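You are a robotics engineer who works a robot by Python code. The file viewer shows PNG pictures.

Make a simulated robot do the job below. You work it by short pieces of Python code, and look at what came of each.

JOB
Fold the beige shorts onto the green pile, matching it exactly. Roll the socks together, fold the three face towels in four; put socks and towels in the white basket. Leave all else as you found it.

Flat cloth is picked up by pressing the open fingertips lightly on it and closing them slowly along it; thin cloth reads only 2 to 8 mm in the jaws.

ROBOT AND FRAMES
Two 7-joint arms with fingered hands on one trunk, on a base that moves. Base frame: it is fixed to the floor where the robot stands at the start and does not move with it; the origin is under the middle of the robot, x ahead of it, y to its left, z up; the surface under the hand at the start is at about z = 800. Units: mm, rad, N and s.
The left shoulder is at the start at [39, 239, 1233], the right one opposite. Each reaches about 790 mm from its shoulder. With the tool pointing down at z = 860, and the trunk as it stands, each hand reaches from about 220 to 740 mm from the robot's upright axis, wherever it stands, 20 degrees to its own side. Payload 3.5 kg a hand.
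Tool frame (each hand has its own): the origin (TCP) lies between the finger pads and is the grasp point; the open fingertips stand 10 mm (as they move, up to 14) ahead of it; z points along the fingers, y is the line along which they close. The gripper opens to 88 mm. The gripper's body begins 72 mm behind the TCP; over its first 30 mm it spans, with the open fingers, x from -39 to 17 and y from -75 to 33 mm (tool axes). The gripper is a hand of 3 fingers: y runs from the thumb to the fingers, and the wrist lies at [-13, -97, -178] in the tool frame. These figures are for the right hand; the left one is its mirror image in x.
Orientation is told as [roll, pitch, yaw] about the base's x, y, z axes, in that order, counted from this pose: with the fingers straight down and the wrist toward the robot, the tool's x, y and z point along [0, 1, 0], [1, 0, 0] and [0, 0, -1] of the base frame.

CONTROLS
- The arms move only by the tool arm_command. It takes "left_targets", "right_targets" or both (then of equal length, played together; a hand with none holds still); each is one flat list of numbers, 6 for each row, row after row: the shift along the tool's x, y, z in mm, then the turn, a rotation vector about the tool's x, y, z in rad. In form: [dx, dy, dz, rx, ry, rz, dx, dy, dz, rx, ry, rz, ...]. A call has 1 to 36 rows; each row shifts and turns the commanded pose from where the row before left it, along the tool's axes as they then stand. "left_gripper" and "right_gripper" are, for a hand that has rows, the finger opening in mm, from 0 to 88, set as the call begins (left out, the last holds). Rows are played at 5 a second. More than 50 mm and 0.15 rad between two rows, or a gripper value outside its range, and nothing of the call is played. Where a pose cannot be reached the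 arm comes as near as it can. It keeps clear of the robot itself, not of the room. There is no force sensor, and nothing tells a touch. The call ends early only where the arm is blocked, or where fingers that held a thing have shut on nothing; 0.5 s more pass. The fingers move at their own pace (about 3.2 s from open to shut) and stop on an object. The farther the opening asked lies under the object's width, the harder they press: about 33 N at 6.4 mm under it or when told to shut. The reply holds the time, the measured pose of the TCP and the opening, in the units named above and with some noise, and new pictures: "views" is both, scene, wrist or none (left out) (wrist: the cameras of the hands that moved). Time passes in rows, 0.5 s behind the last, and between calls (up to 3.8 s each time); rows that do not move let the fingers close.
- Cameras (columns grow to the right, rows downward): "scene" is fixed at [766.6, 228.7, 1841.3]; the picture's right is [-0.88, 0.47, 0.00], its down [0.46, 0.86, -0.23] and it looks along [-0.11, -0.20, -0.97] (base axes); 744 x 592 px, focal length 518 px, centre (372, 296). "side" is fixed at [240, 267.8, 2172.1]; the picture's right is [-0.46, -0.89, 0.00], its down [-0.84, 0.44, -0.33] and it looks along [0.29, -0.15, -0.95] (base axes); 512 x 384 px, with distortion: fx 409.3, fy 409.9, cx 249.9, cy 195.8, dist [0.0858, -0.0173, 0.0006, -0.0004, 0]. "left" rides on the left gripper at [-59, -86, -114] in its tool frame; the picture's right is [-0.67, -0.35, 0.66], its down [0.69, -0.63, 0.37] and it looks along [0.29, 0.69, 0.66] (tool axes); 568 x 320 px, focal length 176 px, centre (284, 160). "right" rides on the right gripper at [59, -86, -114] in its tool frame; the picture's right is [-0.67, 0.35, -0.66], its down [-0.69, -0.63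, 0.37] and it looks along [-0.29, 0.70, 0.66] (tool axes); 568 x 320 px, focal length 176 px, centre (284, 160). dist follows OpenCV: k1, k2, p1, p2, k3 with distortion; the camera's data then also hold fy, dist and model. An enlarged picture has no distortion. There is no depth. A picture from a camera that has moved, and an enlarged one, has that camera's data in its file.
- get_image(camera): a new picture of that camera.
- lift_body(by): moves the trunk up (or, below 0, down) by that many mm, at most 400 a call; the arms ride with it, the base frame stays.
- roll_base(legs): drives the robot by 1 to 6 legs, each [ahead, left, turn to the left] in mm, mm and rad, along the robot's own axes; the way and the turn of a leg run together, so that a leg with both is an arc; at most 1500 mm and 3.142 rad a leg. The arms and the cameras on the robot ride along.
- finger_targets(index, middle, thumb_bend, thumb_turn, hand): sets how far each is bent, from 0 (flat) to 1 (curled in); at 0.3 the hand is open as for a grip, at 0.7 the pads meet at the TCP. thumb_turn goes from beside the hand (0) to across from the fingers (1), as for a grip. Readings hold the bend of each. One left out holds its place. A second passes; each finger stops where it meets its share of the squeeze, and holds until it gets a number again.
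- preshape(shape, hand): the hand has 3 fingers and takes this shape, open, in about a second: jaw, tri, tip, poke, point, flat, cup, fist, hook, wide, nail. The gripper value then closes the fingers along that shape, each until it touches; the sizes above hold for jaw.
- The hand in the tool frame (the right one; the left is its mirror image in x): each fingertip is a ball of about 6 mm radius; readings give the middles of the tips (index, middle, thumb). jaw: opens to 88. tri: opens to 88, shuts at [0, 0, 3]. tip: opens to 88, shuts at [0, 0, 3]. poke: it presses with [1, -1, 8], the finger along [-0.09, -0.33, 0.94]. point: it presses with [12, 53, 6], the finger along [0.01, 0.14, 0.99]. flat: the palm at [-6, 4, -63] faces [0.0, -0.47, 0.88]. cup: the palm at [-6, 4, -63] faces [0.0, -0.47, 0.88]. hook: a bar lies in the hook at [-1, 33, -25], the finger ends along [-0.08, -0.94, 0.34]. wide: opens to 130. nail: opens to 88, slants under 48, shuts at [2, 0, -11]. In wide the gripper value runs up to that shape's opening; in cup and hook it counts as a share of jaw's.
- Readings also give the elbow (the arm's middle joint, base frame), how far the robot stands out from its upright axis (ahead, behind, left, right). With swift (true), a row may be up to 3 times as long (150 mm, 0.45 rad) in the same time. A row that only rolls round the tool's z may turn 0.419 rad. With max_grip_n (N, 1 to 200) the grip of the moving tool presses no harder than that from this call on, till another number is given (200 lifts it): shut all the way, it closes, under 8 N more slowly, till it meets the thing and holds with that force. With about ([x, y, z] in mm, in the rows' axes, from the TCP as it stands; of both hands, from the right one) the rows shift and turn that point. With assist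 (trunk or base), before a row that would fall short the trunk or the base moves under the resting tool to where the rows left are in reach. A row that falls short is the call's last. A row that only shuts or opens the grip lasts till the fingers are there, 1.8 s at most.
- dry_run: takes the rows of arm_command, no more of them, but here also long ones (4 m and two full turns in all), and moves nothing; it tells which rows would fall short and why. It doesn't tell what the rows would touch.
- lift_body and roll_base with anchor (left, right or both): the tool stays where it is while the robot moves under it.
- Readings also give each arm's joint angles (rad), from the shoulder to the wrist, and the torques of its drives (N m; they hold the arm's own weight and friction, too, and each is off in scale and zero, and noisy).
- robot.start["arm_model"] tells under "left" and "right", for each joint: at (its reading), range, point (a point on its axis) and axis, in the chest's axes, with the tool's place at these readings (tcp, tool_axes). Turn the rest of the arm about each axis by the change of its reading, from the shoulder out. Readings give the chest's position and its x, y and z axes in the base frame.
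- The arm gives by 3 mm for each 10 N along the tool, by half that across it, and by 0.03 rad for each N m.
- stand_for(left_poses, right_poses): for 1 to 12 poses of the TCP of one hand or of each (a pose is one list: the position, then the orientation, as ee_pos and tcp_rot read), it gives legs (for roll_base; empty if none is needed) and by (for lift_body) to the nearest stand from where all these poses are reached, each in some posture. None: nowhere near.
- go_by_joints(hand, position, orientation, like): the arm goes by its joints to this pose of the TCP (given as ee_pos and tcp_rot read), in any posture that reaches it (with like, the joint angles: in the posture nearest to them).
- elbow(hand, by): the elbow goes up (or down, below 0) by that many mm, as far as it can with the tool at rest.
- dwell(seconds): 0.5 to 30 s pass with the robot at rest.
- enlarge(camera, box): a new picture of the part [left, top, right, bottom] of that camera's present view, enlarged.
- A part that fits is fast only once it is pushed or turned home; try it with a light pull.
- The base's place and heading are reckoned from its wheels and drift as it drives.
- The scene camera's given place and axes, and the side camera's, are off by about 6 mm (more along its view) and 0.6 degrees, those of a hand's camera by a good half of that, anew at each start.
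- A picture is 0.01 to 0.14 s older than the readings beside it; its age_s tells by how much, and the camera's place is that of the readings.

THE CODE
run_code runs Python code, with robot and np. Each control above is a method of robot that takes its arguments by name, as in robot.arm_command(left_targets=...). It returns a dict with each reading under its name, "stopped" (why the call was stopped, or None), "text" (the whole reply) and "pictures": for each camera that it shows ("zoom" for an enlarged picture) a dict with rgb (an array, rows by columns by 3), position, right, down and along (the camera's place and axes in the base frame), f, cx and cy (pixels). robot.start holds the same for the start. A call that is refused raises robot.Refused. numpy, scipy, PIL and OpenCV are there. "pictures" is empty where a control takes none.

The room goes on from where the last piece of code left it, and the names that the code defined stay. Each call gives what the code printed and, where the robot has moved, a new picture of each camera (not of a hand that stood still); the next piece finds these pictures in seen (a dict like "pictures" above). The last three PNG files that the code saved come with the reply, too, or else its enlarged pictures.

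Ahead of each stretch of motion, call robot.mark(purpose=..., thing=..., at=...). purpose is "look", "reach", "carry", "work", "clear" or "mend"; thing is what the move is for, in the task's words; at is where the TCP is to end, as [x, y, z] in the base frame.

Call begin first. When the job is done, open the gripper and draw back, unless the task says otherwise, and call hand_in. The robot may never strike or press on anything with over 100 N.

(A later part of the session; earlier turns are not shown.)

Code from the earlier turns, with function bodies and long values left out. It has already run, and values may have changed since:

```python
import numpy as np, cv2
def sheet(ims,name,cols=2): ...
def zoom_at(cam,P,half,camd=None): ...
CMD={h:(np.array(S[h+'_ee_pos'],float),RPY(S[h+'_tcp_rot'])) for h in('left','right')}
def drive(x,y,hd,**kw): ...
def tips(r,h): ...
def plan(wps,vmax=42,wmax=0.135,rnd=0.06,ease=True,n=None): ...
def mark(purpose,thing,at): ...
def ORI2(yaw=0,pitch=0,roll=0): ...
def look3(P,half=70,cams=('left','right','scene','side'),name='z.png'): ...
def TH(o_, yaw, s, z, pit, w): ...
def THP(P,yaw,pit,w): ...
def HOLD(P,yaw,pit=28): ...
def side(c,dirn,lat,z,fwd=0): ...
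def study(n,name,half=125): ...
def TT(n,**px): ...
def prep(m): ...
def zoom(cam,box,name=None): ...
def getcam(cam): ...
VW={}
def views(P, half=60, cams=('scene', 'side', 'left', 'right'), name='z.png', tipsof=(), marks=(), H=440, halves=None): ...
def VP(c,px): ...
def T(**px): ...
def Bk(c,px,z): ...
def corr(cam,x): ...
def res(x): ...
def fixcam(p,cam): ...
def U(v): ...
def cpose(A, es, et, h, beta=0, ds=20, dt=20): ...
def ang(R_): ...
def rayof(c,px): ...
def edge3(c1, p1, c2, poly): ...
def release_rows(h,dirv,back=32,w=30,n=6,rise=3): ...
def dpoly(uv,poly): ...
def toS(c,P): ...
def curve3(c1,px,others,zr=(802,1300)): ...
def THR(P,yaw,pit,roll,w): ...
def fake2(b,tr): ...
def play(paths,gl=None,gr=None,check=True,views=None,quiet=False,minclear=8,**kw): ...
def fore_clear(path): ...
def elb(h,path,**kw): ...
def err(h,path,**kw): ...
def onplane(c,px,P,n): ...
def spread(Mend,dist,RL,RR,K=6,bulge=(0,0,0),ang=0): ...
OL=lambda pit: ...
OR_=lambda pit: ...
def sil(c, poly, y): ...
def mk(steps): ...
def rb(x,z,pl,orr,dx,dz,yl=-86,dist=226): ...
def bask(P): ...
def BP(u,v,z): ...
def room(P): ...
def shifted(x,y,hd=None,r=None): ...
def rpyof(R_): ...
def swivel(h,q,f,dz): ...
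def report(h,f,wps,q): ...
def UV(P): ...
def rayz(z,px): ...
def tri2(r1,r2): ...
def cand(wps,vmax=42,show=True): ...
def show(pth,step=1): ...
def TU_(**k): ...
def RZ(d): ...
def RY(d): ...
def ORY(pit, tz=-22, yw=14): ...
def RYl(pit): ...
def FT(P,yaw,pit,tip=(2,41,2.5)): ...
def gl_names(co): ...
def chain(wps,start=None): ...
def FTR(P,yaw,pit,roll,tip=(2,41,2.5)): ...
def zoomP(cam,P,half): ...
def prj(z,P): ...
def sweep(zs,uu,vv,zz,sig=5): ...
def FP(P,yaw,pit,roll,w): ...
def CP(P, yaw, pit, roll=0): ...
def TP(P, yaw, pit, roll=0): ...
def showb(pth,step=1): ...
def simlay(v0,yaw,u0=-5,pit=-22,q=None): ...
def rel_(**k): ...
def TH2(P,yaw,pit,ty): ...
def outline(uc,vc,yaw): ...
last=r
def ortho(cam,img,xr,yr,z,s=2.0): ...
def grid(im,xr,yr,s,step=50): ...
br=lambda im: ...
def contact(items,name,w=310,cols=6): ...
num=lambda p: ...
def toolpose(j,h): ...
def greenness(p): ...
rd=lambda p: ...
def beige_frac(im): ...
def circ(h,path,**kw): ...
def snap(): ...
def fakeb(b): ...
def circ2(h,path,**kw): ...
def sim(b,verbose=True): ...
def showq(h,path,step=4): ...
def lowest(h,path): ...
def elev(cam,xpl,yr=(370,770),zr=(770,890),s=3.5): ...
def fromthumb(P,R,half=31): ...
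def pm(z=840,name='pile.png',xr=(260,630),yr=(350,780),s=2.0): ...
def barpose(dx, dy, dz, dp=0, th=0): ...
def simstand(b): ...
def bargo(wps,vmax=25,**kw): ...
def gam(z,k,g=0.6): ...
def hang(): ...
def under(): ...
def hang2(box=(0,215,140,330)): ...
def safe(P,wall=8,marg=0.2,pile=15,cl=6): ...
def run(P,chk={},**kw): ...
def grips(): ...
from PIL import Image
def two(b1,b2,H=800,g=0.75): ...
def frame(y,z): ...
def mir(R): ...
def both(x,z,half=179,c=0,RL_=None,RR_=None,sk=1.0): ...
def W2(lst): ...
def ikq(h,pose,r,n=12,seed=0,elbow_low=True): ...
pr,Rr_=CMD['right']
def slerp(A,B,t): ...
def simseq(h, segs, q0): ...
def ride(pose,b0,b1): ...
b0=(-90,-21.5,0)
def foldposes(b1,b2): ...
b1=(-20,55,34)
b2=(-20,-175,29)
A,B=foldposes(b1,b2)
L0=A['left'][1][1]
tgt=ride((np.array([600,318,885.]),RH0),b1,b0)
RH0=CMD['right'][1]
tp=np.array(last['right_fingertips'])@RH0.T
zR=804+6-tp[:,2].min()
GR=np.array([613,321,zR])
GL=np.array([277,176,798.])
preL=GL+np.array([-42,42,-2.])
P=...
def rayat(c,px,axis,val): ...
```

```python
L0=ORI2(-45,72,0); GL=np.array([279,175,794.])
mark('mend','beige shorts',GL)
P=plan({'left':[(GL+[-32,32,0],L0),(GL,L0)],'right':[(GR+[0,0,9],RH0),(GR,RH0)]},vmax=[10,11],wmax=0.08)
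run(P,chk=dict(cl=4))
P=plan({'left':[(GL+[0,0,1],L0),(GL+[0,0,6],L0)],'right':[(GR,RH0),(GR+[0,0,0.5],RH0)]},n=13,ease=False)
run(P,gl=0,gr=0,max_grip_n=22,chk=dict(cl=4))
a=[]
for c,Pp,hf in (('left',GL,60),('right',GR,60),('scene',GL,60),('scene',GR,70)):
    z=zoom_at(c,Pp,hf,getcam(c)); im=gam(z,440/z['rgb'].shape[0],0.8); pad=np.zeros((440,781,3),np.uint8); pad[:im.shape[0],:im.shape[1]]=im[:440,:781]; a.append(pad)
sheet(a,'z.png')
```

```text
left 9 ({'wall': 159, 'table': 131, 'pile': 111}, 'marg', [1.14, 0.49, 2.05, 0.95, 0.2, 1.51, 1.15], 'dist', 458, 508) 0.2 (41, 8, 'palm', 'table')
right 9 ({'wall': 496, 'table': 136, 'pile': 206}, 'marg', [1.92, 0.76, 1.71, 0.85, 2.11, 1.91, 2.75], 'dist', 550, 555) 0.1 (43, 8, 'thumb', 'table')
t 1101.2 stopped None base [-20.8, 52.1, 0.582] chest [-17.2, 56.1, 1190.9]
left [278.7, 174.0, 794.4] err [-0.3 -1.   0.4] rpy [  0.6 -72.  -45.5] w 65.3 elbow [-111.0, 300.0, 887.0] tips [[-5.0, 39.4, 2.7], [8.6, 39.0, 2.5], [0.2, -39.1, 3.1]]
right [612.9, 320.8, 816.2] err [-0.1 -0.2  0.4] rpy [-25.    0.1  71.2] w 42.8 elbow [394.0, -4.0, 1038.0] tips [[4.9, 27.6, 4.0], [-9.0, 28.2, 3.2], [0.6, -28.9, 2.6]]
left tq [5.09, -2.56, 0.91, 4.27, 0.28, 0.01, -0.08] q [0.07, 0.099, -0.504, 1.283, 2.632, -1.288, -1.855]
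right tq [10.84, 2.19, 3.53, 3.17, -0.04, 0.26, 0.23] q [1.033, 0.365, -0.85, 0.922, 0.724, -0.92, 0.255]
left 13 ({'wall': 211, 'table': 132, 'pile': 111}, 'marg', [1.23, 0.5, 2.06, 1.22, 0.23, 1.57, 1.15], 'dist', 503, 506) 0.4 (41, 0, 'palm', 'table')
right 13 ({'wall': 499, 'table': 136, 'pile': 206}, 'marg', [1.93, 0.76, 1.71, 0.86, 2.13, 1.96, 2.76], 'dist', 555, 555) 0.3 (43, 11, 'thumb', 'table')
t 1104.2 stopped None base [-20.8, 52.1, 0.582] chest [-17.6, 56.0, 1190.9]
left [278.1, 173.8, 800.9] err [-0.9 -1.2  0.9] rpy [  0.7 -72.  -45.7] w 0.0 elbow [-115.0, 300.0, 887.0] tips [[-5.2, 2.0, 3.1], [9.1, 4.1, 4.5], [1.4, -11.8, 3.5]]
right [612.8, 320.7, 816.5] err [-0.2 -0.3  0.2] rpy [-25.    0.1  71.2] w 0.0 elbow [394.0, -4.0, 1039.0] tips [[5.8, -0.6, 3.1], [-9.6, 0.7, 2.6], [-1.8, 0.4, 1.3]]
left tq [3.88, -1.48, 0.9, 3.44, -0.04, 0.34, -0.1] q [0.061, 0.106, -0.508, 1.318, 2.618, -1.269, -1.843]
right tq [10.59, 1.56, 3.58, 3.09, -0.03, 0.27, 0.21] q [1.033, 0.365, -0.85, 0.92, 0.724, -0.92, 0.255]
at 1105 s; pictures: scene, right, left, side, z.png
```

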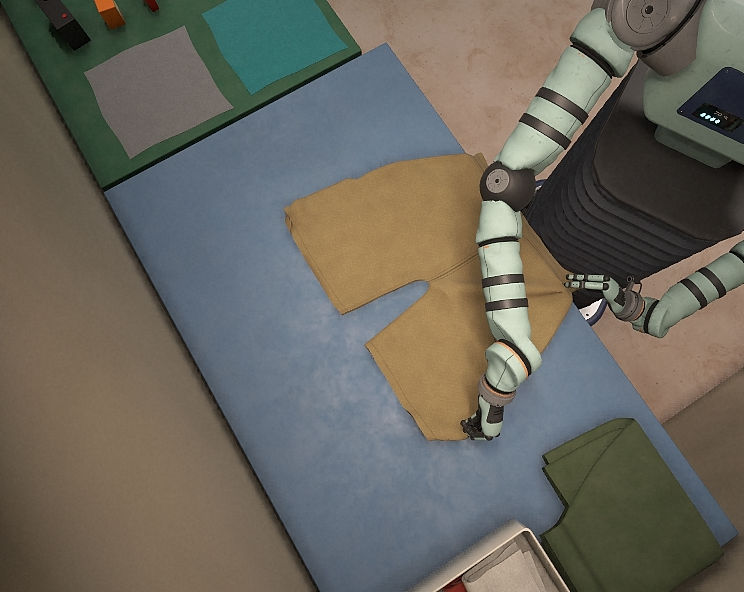

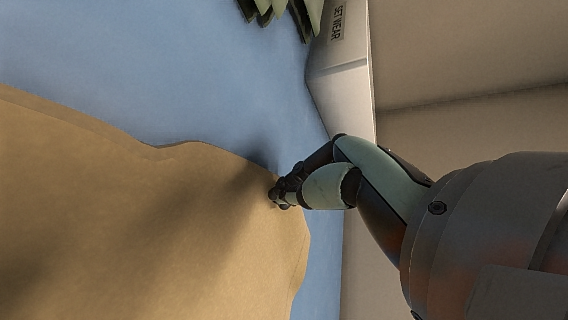

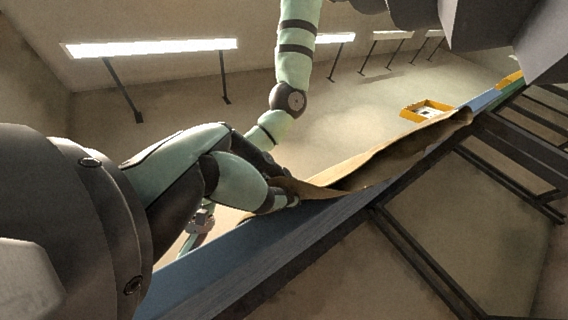

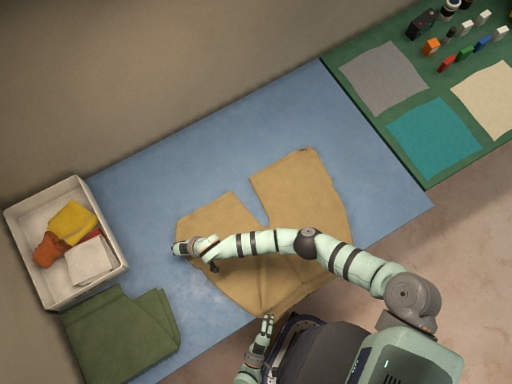

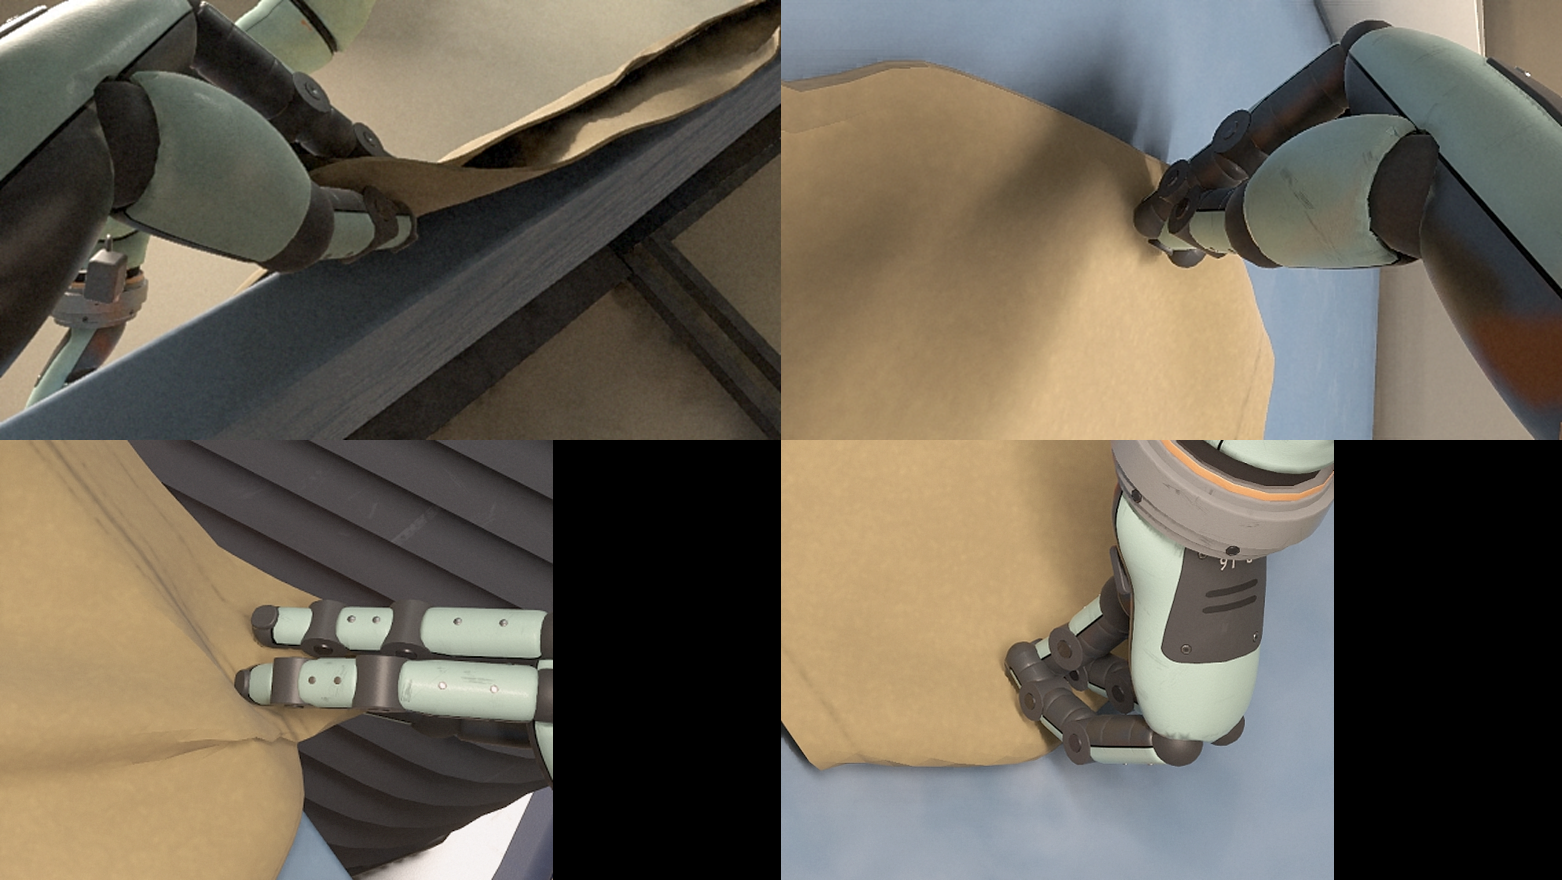

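```python
mark('mend','beige shorts',[610,320,809])
GR=np.array([609,320,809.])
run(plan({'right':[(GR+[0,0,10],RH0)]},n=8,ease=False),gr=48,chk=dict(cl=4))
run(plan({'right':[(GR,RH0)]},n=4,ease=False),chk=dict(cl=4))
print(tips(last,'right').round(1))
views(GR,half=60,cams=('scene','right'))
```

```text
right 8 ({'wall': 497, 'table': 132, 'pile': 206}, 'marg', [1.93, 0.76, 1.71, 0.87, 2.13, 1.93, 2.74], 'dist', 551, 553) 0.4 (44, 0, 'thumb', 'table')
t 1106.8 stopped None base [-20.8, 52.1, 0.582] chest [-17.6, 56.0, 1190.9]
right [609.4, 319.8, 819.1] err [ 0.4 -0.2  0.1] rpy [-25.1   0.1  71.2] w 46.6 elbow [394.0, -8.0, 1037.0] tips [[4.8, 30.7, 3.0], [-9.4, 29.5, 3.7], [0.3, -30.5, 1.7]]
right tq [10.37, 2.11, 3.41, 3.21, -0.07, 0.23, 0.27] q [1.025, 0.374, -0.846, 0.955, 0.721, -0.944, 0.272]
right 4 ({'wall': 498, 'table': 132, 'pile': 203}, 'marg', [1.94, 0.75, 1.71, 0.86, 2.14, 1.95, 2.75], 'dist', 552, 554) 0.2 (36, 3, 'thumb', 'table')
t 1108.2 stopped None base [-20.8, 52.1, 0.582] chest [-18.1, 55.6, 1191.0]
right [608.9, 320.1, 811.0] err [-0.1  0.1  2. ] rpy [-25.1  -0.2  71.2] w 46.6 elbow [392.0, -5.0, 1035.0] tips [[4.7, 29.6, 3.5], [-9.4, 29.5, 3.7], [0.3, -30.5, 1.7]]
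right tq [8.89, 1.16, 2.63, 2.18, 0.26, 0.13, 0.22] q [1.021, 0.361, -0.852, 0.925, 0.703, -0.911, 0.265]
[[615.8 349.  805.9]
 [627.9 344.8 811.7]
 [599.5 291.1 809.2]]
at 1108 s; pictures: scene, right, side, z.png
```

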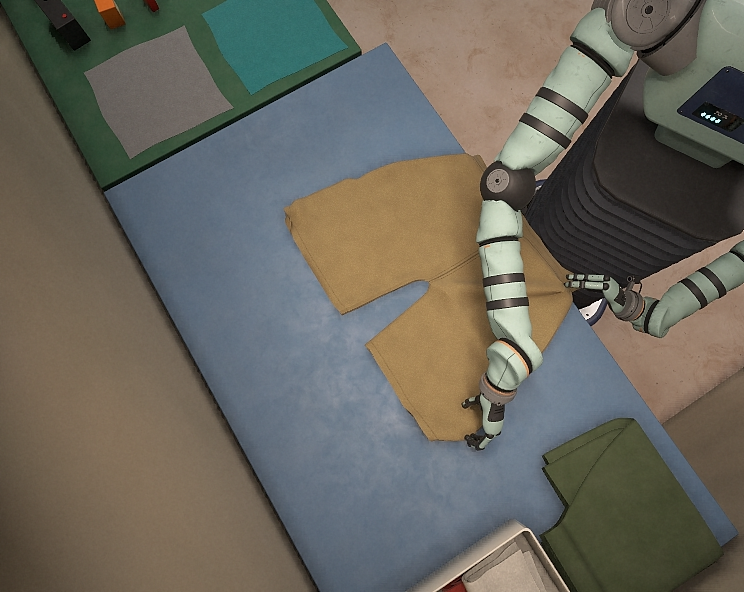

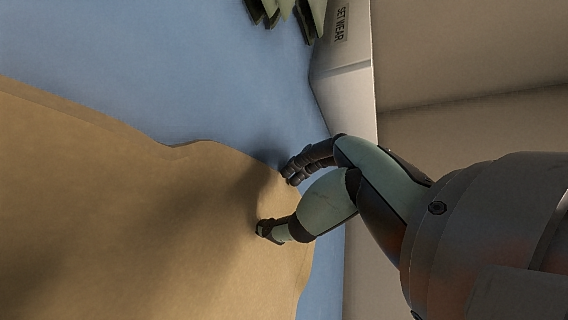

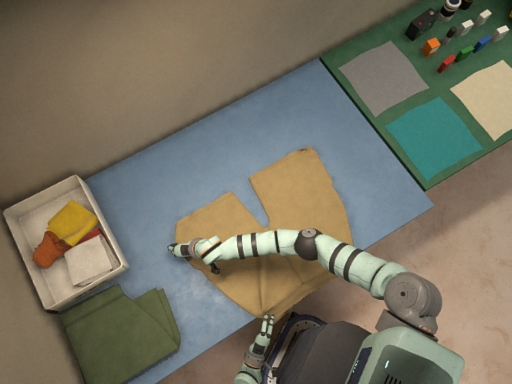

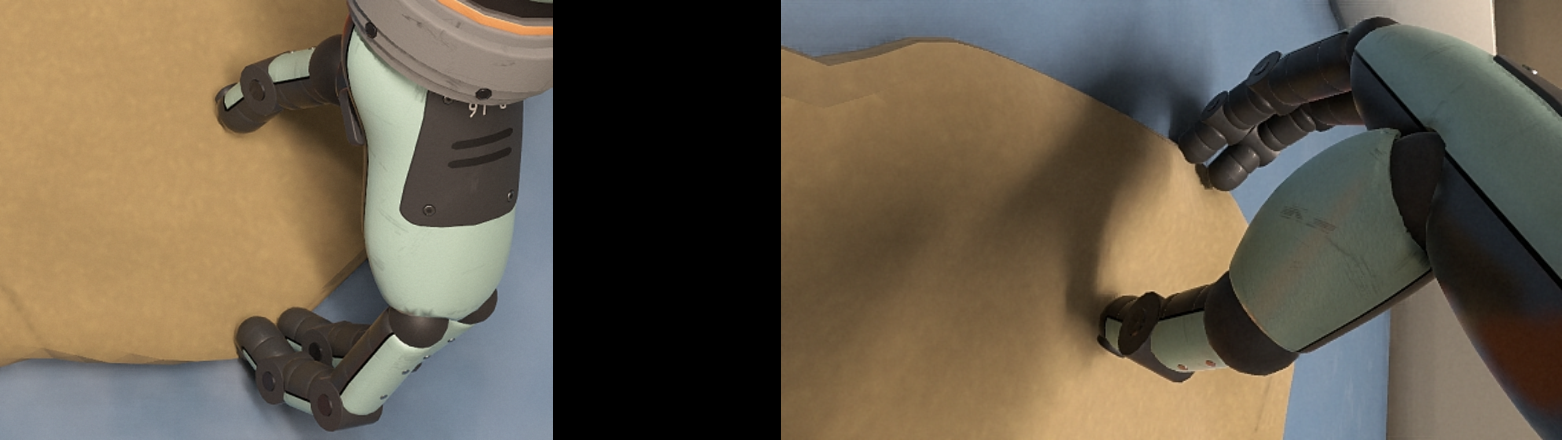

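```python
run(plan({'right':[(GR+[0,0,0.01],RH0)]},n=12,ease=False),gr=0,max_grip_n=22,chk=dict(cl=4))
views(GR,half=60,cams=('scene','right'))
```

```text
right 12 ({'wall': 500, 'table': 133, 'pile': 204}, 'marg', [1.94, 0.75, 1.71, 0.85, 2.15, 1.97, 2.76], 'dist', 555, 555) 0.1 (36, 11, 'thumb', 'table')
t 1113.1 stopped None base [-20.8, 52.1, 0.582] chest [-18.4, 55.7, 1190.9]
right [608.6, 320.6, 811.5] err [-0.4  0.6  2.5] rpy [-25.   -0.1  71.2] w 0.0 elbow [392.0, -5.0, 1035.0] tips [[5.1, 2.3, 2.9], [-8.8, 1.8, 5.2], [-0.8, -7.8, 2.3]]
right tq [8.36, 1.7, 2.44, 1.81, 0.16, -0.18, 0.25] q [1.023, 0.36, -0.852, 0.923, 0.707, -0.913, 0.264]
at 1113 s; pictures: scene, right, side, z.png
```

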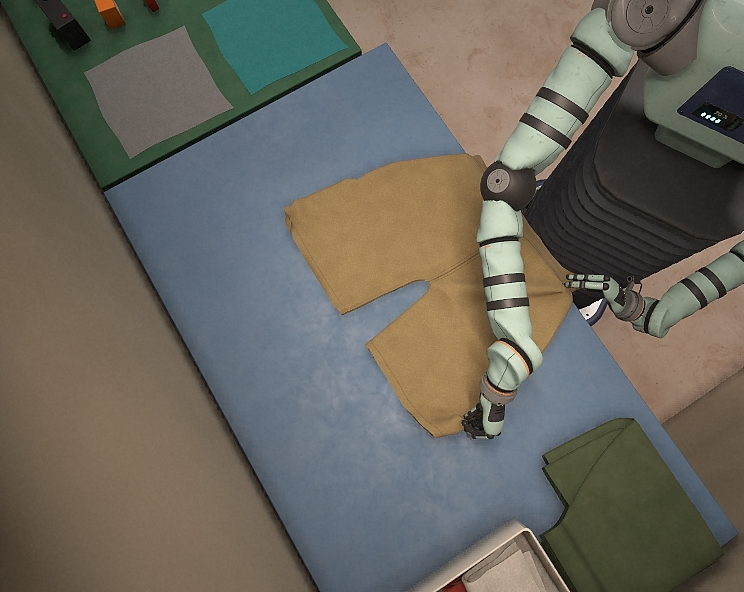

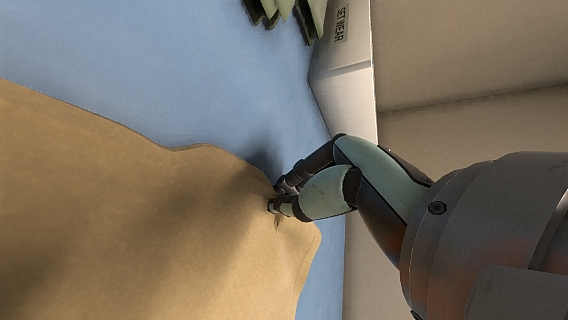

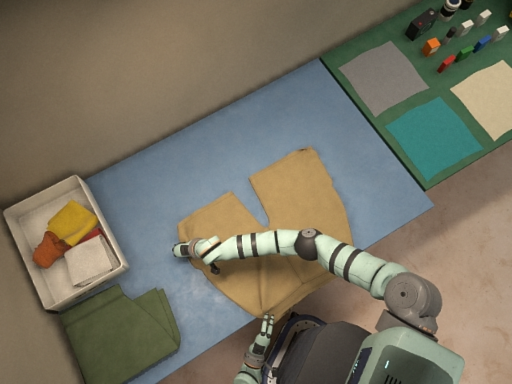

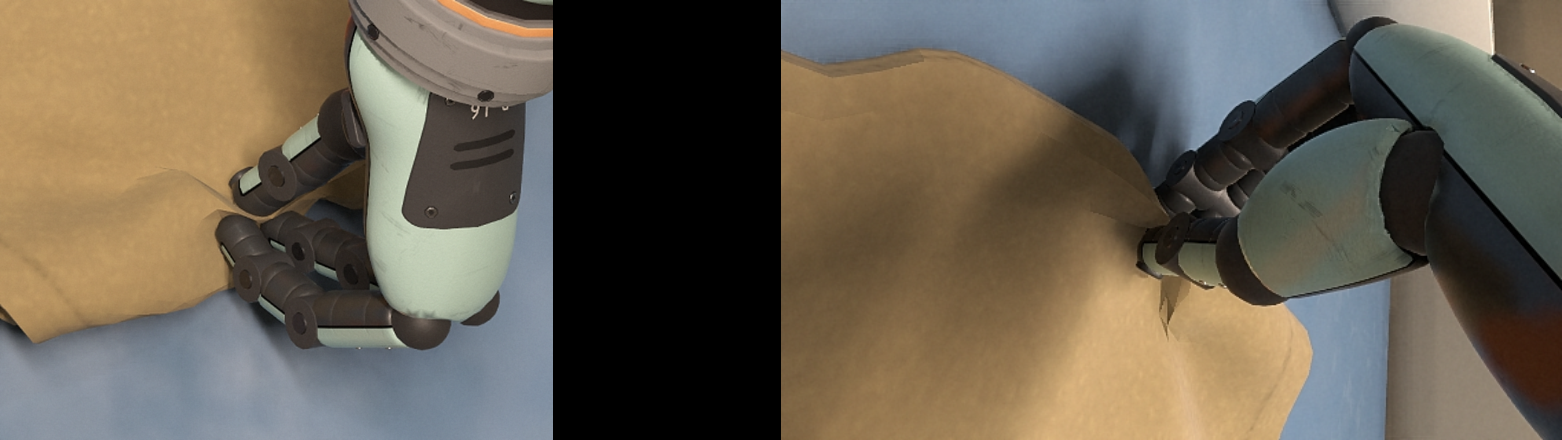

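```python
L1=ORI2(-60,-35,0); RH1=ORI2(75,40,-18)
def arcR(a,r=278): 
    d=r*np.cos(np.radians(a)); return np.array([609+0.049*(282-d),38+d,809+r*np.sin(np.radians(a))])
def arcL(a,r=150):
    d=r*np.cos(np.radians(a)); return np.array([279+0.049*(152-d),22+d,801+r*np.sin(np.radians(a))])
mark('mend','beige shorts',[296,-135,818])
wR=[(arcR(a),slerp(RH0,RH1,t)) for a,t in ((8,0.02),(24,0.1),(40,0.2),(56,0.3))]
wL=[(arcL(a),slerp(L0,L1,t)) for a,t in ((6,0.06),(15,0.2),(24,0.35),(32,0.5))]
P=plan({'left':wL,'right':wR},vmax=[12,20,22,22],wmax=0.09)
run(P)
print(ride(CMD['left'],(-20.8,52.1,33.35),(-20,-172,29))[0].round(),ride(CMD['right'],(-20.8,52.1,33.35),(-20,-172,29))[0].round())
```

```text
left 16 ({'wall': 145, 'table': 134, 'pile': 113}, 'marg', [1.22, 0.51, 1.57, 0.44, 0.25, 1.6, 1.16], 'dist', 348, 501) 0.3 (42, 0, 'palm', 'table')
right 16 ({'wall': 497, 'table': 121, 'pile': 204}, 'marg', [1.94, 0.76, 1.71, 0.74, 1.68, 1.57, 2.61], 'dist', 417, 554) 0.3 (38, 0, 'thumb', 'table')
t 1117.4 stopped None base [-20.8, 52.1, 0.582] chest [-16.6, 55.5, 1191.2]
left [279.4, 147.2, 880.8] err [-0.8 -2.   0.3] rpy [  4.1 -18.7 -53.6] w 0.0 elbow [-31.0, 433.0, 940.0] tips [[-6.4, 1.4, 3.3], [10.9, 1.0, 2.7], [1.1, -7.5, 2.4]]
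right [614.9, 192.9, 1040.0] err [-0.3 -0.6  0.5] rpy [-22.9 -11.8  72.9] w 0.0 elbow [438.0, -176.0, 1099.0] tips [[6.9, 2.1, 4.0], [-7.6, 2.2, 4.7], [1.2, -7.8, 3.5]]
left tq [7.56, -0.21, 3.27, 3.94, 0.11, 0.41, -0.06] q [0.545, 0.408, -0.935, 2.098, 1.107, -1.14, 0.054]
right tq [9.1, 4.09, 5.34, 1.74, -0.35, 0.34, 0.25] q [0.901, 0.965, -0.527, 1.791, 1.185, -1.286, 0.396]
[288. -98. 880.] [ 625.  -79. 1039.]
at 1117 s; pictures: scene, right, left, side
```

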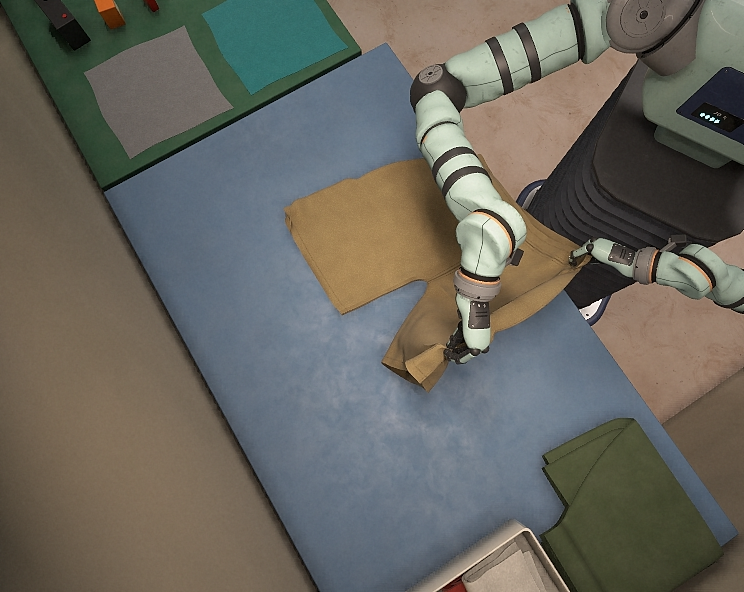

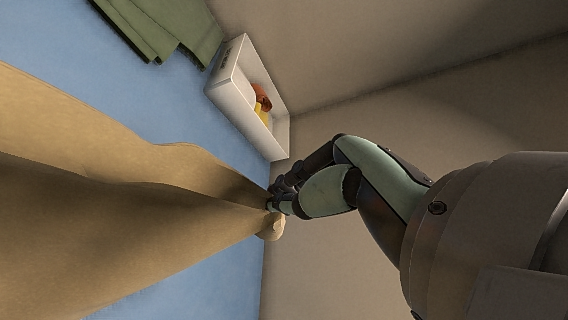

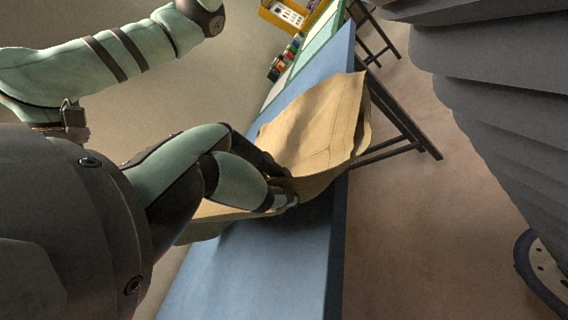

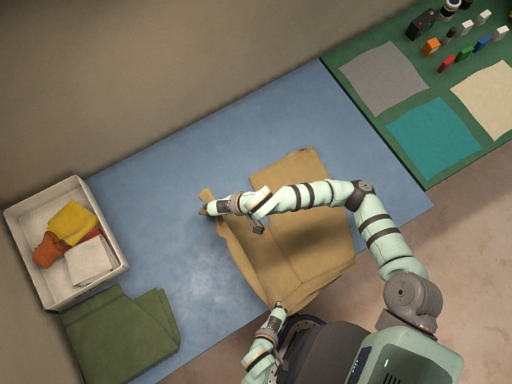

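```python
two([350,240,560,410],[180,150,370,330],700)
```

```text
at 1118 s; pictures: z.png
```

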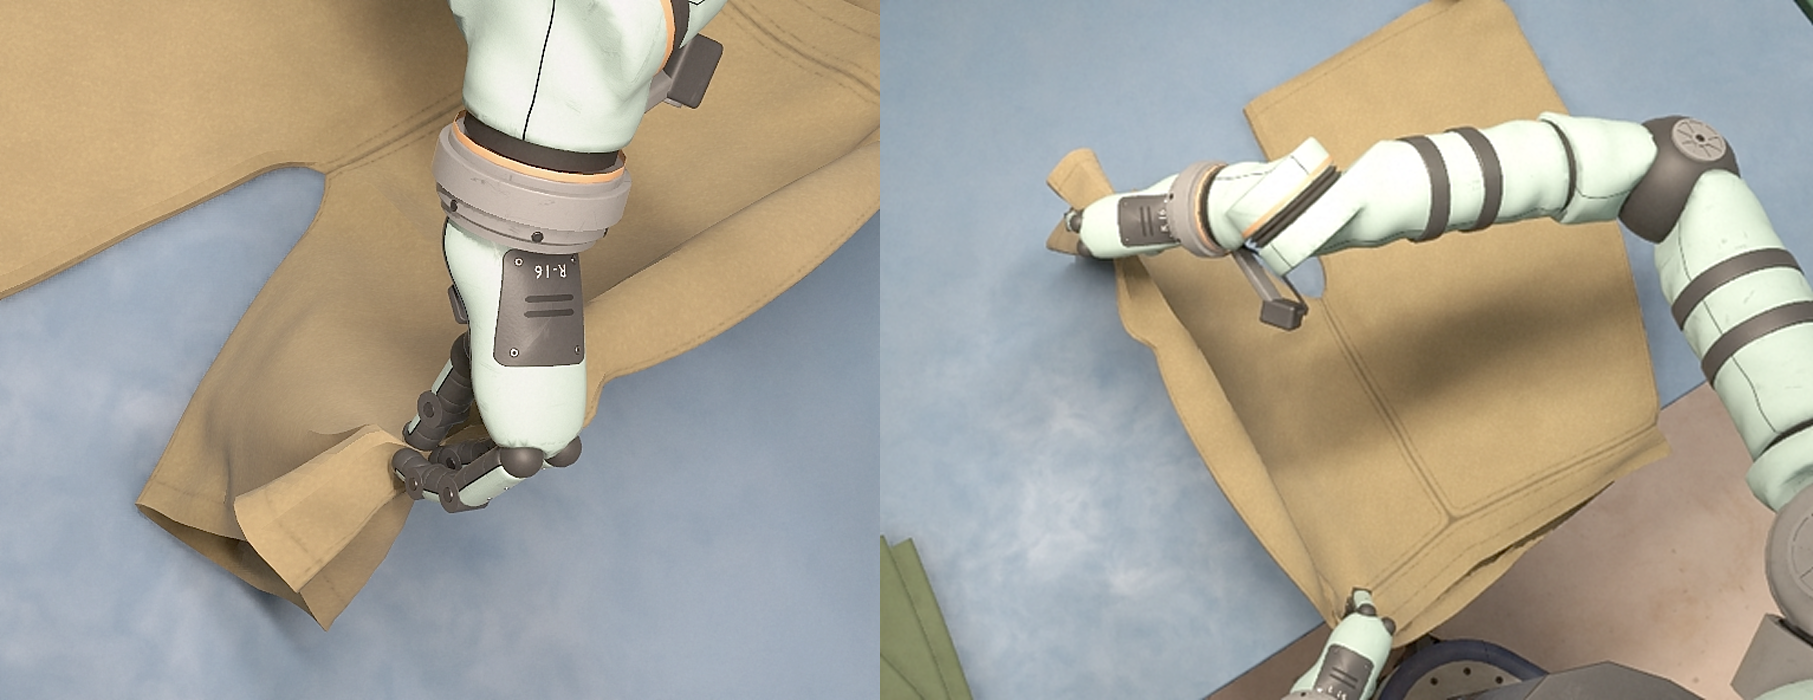

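```python
drive(-20,-170,29)
robot.dwell(seconds=0.5)
two([260,120,560,380],[200,130,390,330],700)
```

```text
t 1120.1 stopped None base [-16.7, -161.6, 0.51] chest [-15.0, -164.3, 1191.2]
left [286.7, -93.2, 880.7] err [0. 0. 0.] rpy [  4.  -18.4 -57.6] w 0.0 elbow [-2.0, 214.0, 941.0] tips [[-6.4, 1.4, 3.3], [10.9, 1.0, 2.7], [1.1, -7.5, 2.4]]
right [624.4, -72.1, 1040.0] err [0. 0. 0.] rpy [-22.7 -11.9  68.7] w 0.0 elbow [422.0, -427.0, 1099.0] tips [[6.9, 2.1, 4.0], [-7.6, 2.2, 4.7], [1.2, -7.8, 3.5]]
at 1121 s; pictures: scene, right, left, side, z.png
```

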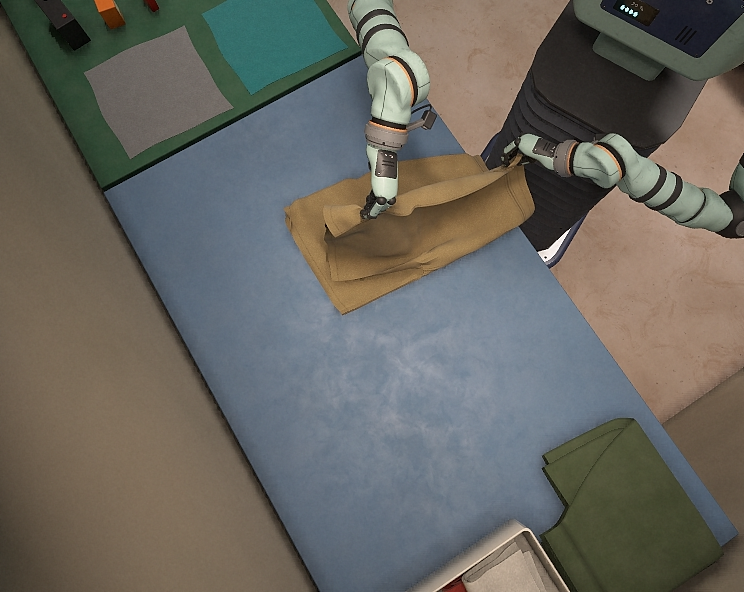

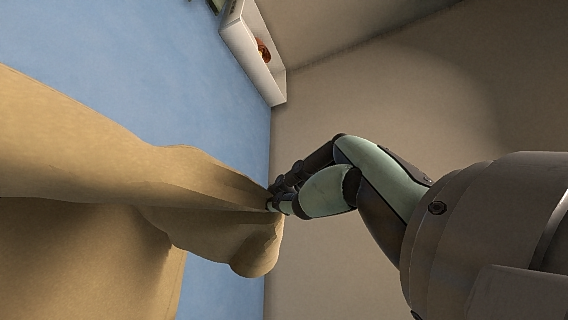

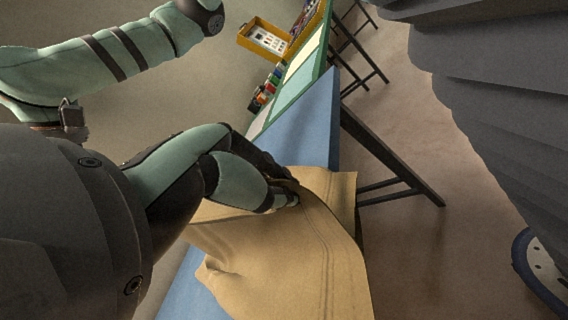

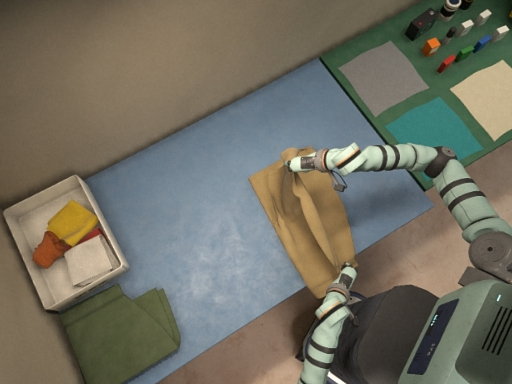

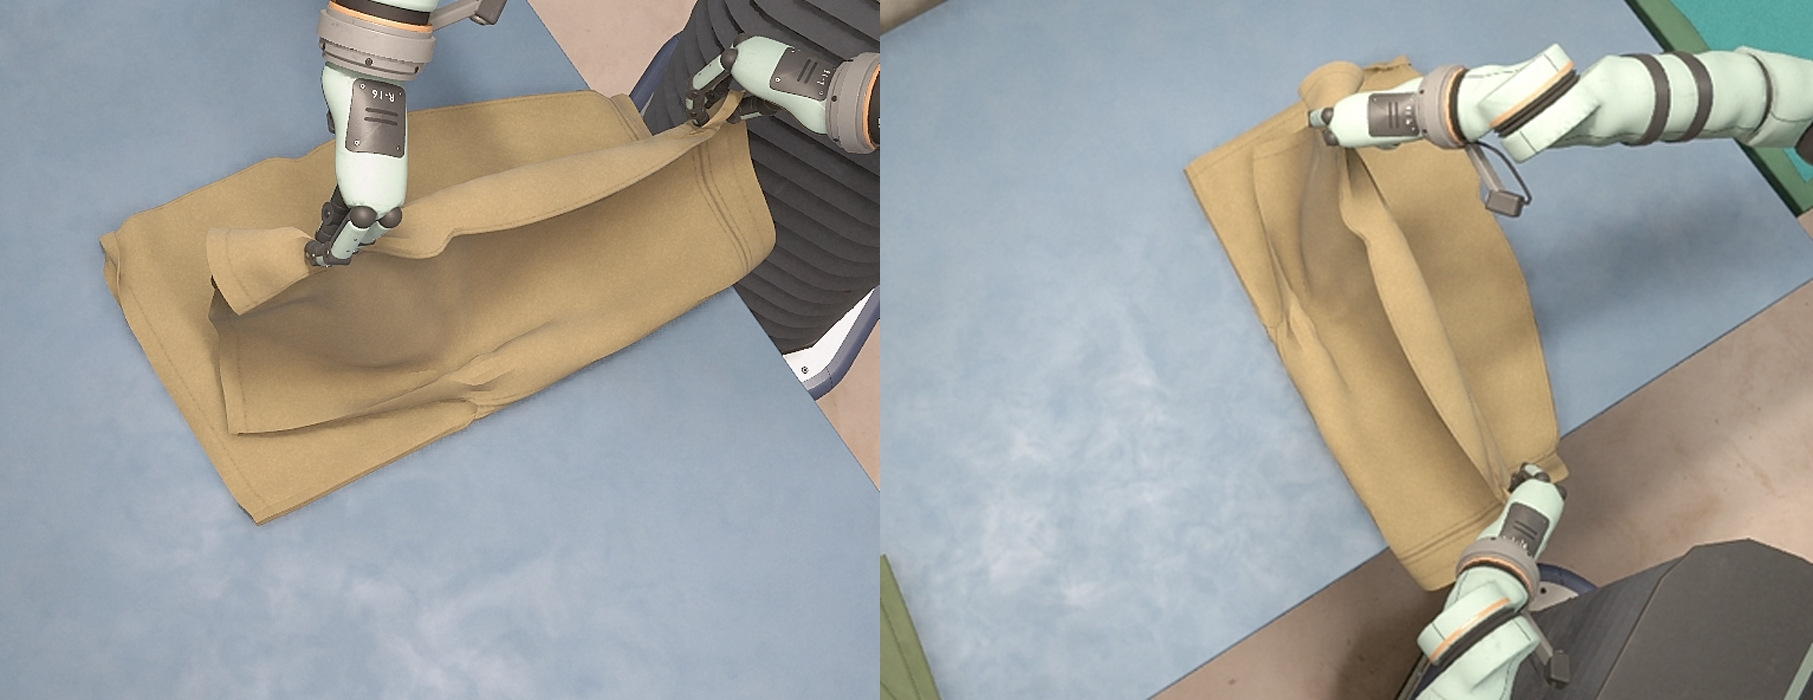

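```python
print('upper inner',T(scene=(228,432),side=(1253,151)))
print('lower inner',T(scene=(258,523),side=(1185,168)))
print('crotch',T(scene=(483,412),side=(1276,335)))
print('upper outer',T(scene=(240,313),side=(1300,112)))
print('lower outer',Bk('scene',(101,236),803),Bk('side',(1408,58),803))
print('lower waist corner',T(scene=(627,95),side=(1568,470)))
pm(z=803,xr=(220,800),yr=(-330,120),s=1.6)
```

```text
upper inner (array([715.9, -59.2, 799.4]), [2.4, 2.4])
lower inner (array([729. ,  14.4, 805.6]), [0.4, 0.4])
crotch (array([534.2,  16.1, 797.1]), [0.8, 0.8])
upper outer (array([678.9, -83.8, 952.4]), [5.7, 5.7])
lower outer [ 731.7 -252.   803. ] [ 731.6 -249.4  803. ]
lower waist corner (array([ 289.5, -170.3,  781. ]), [2.1, 2.1])
at 1122 s; pictures: pile.png
```

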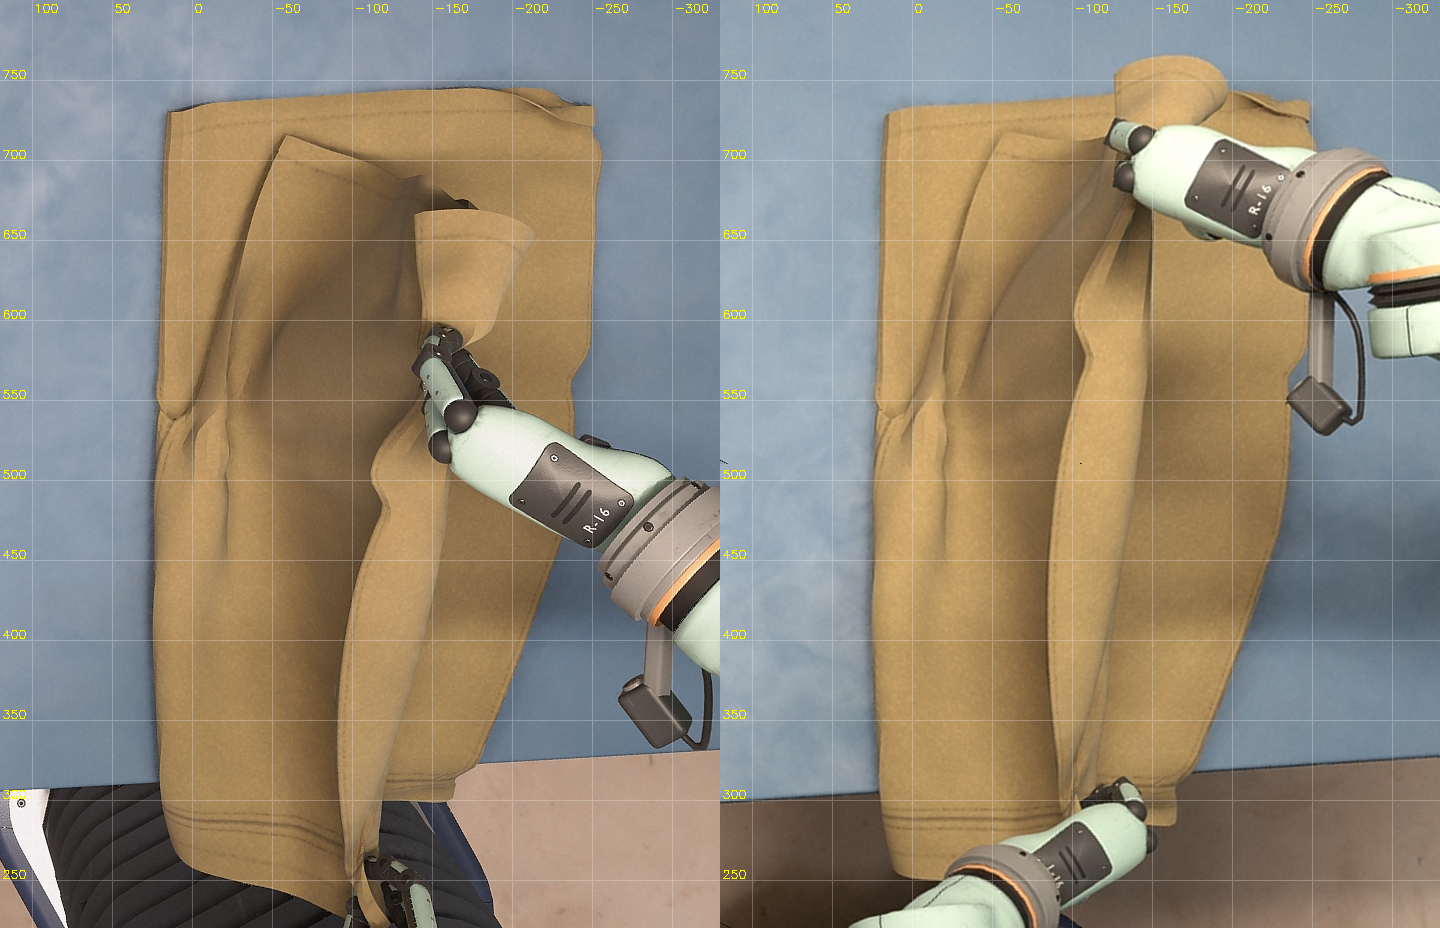

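```python
mark('mend','beige shorts',[640,15,1072])
P=plan({'left':[((288,-50,925),slerp(L0,L1,0.55)),((292,-5,942),slerp(L0,L1,0.55))],'right':[((632,-45,1072),slerp(RH0,RH1,0.3)),((640,22,1074),slerp(RH0,RH1,0.3))]},vmax=14)
print([round(np.linalg.norm(a[0]-b[0])) for a,b in zip(P['left'],P['right'])])
run(P)
two([280,150,560,380],[200,130,370,310],700)
```

```text
[374, 374, 374, 374, 374, 374, 374, 373, 373, 373, 373]
left 11 ({'wall': 336, 'table': 224, 'pile': 251}, 'marg', [1.71, 0.81, 1.63, 0.32, 1.45, 1.53, 2.74], 'dist', 319, 344) 0.3 (112, 0, 'thumb', 'table')
right 11 ({'wall': 741, 'table': 124, 'pile': 467}, 'marg', [1.81, 1.14, 1.95, 0.74, 1.59, 1.56, 2.62], 'dist', 416, 474) 0.3 (259, 0, 'thumb', 'table')
t 1125.8 stopped None base [-16.7, -161.4, 0.51] chest [-14.9, -162.8, 1191.6]
left [291.8, -4.2, 942.3] err [-0.2  0.8  0.3] rpy [  4.  -13.2 -54.5] w 0.0 elbow [6.0, 280.0, 996.0] tips [[-6.4, 1.4, 3.3], [10.9, 1.0, 2.7], [1.1, -7.5, 2.4]]
right [640.3, 22.0, 1073.7] err [ 0.3  0.  -0.3] rpy [-22.6 -11.6  72.7] w 0.0 elbow [442.0, -335.0, 1123.0] tips [[6.9, 2.1, 4.0], [-7.6, 2.2, 4.7], [1.2, -7.8, 3.5]]
left tq [9.47, 0.94, 4.07, 2.67, 0.1, 0.46, -0.05] q [0.696, 0.628, -0.768, 2.206, 1.405, -1.304, 0.194]
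right tq [10.75, 3.16, 4.71, 1.73, -0.31, 0.33, 0.26] q [1.161, 0.747, -0.618, 1.484, 1.211, -1.302, 0.293]
at 1126 s; pictures: scene, right, left, side, z.png
```

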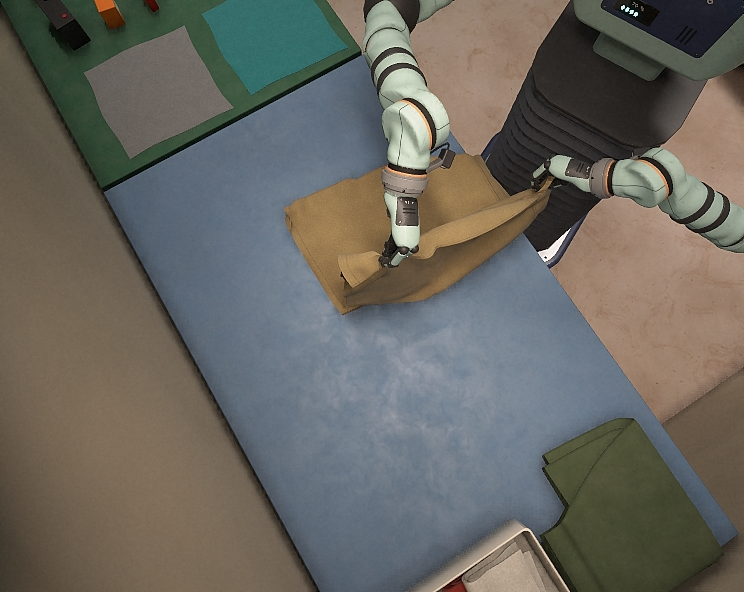

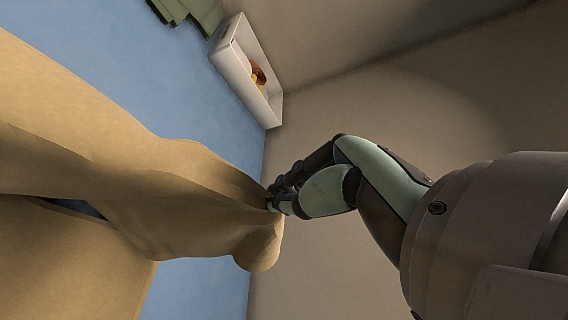

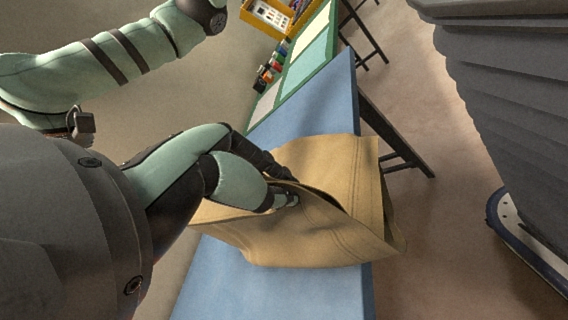

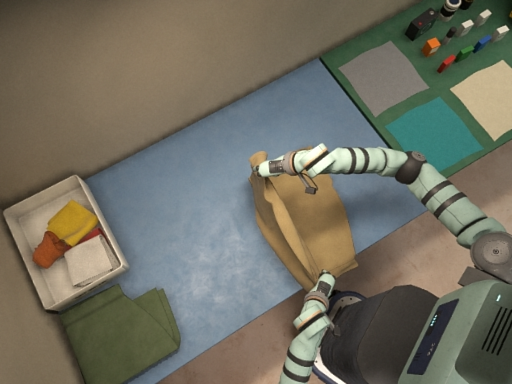

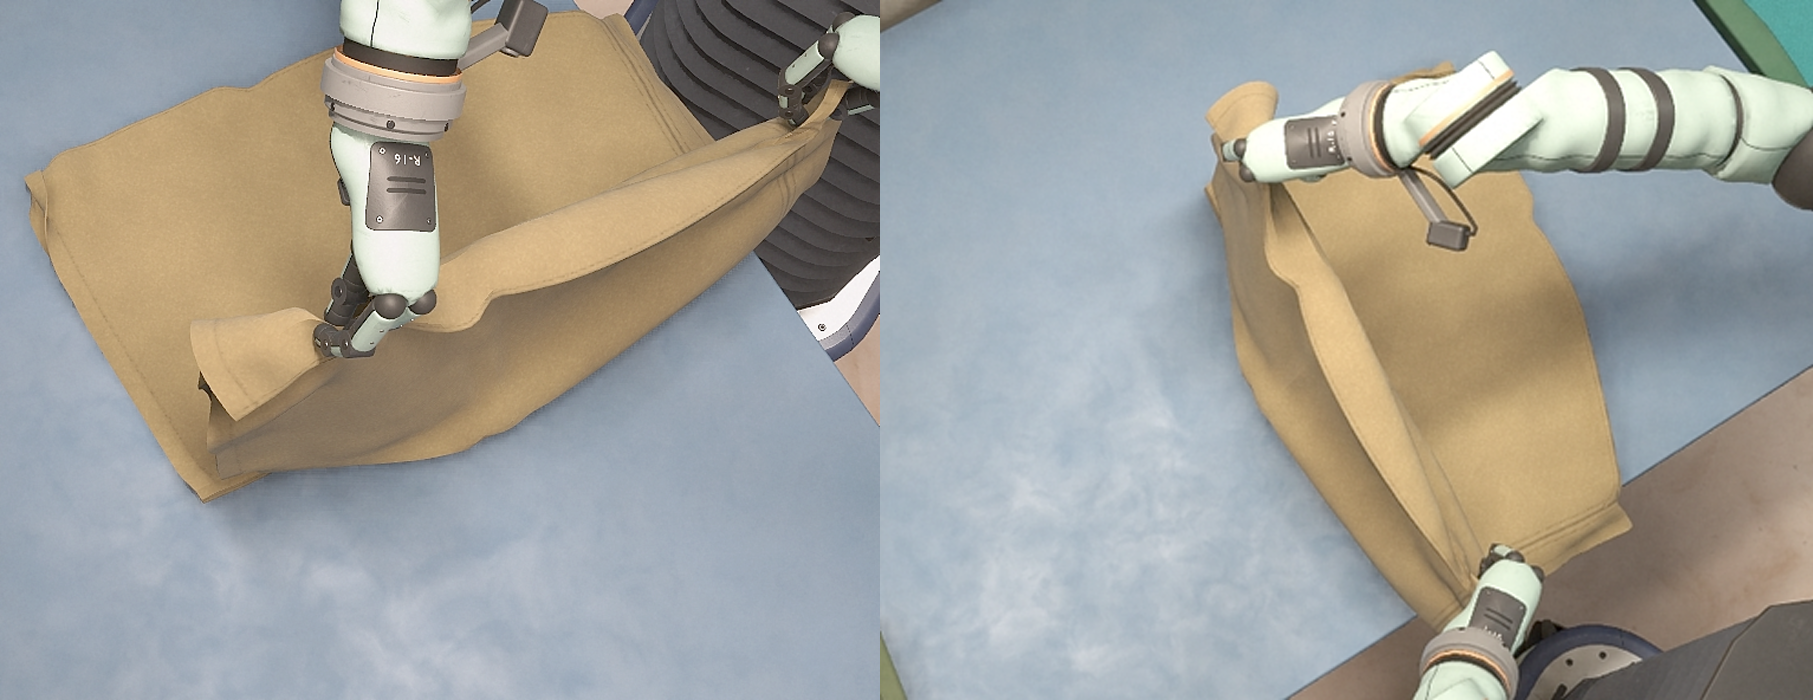

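```python
z1=zoom('right',[0,130,300,320]); z2=zoom('scene',[325,250,445,330]); z3=zoom('left',[170,180,420,300])
a=gam(z1,1.5,0.7); b=gam(z2,1.1,0.8); c=gam(z3,1.5,0.7)
o=np.zeros((a.shape[0]+c.shape[0],a.shape[1]+b.shape[1],3),np.uint8); o[:a.shape[0],:a.shape[1]]=a; o[:b.shape[0],a.shape[1]:]=b; o[a.shape[0]:,:c.shape[1]]=c
VW.clear(); VW['right']=(z1,1.5,0,0); VW['scene']=(z2,1.1,a.shape[1],0); VW['left']=(z3,1.5,0,a.shape[0])
Image.fromarray(o).save('z.png')
```

```text
at 1127 s; pictures: z.png
```

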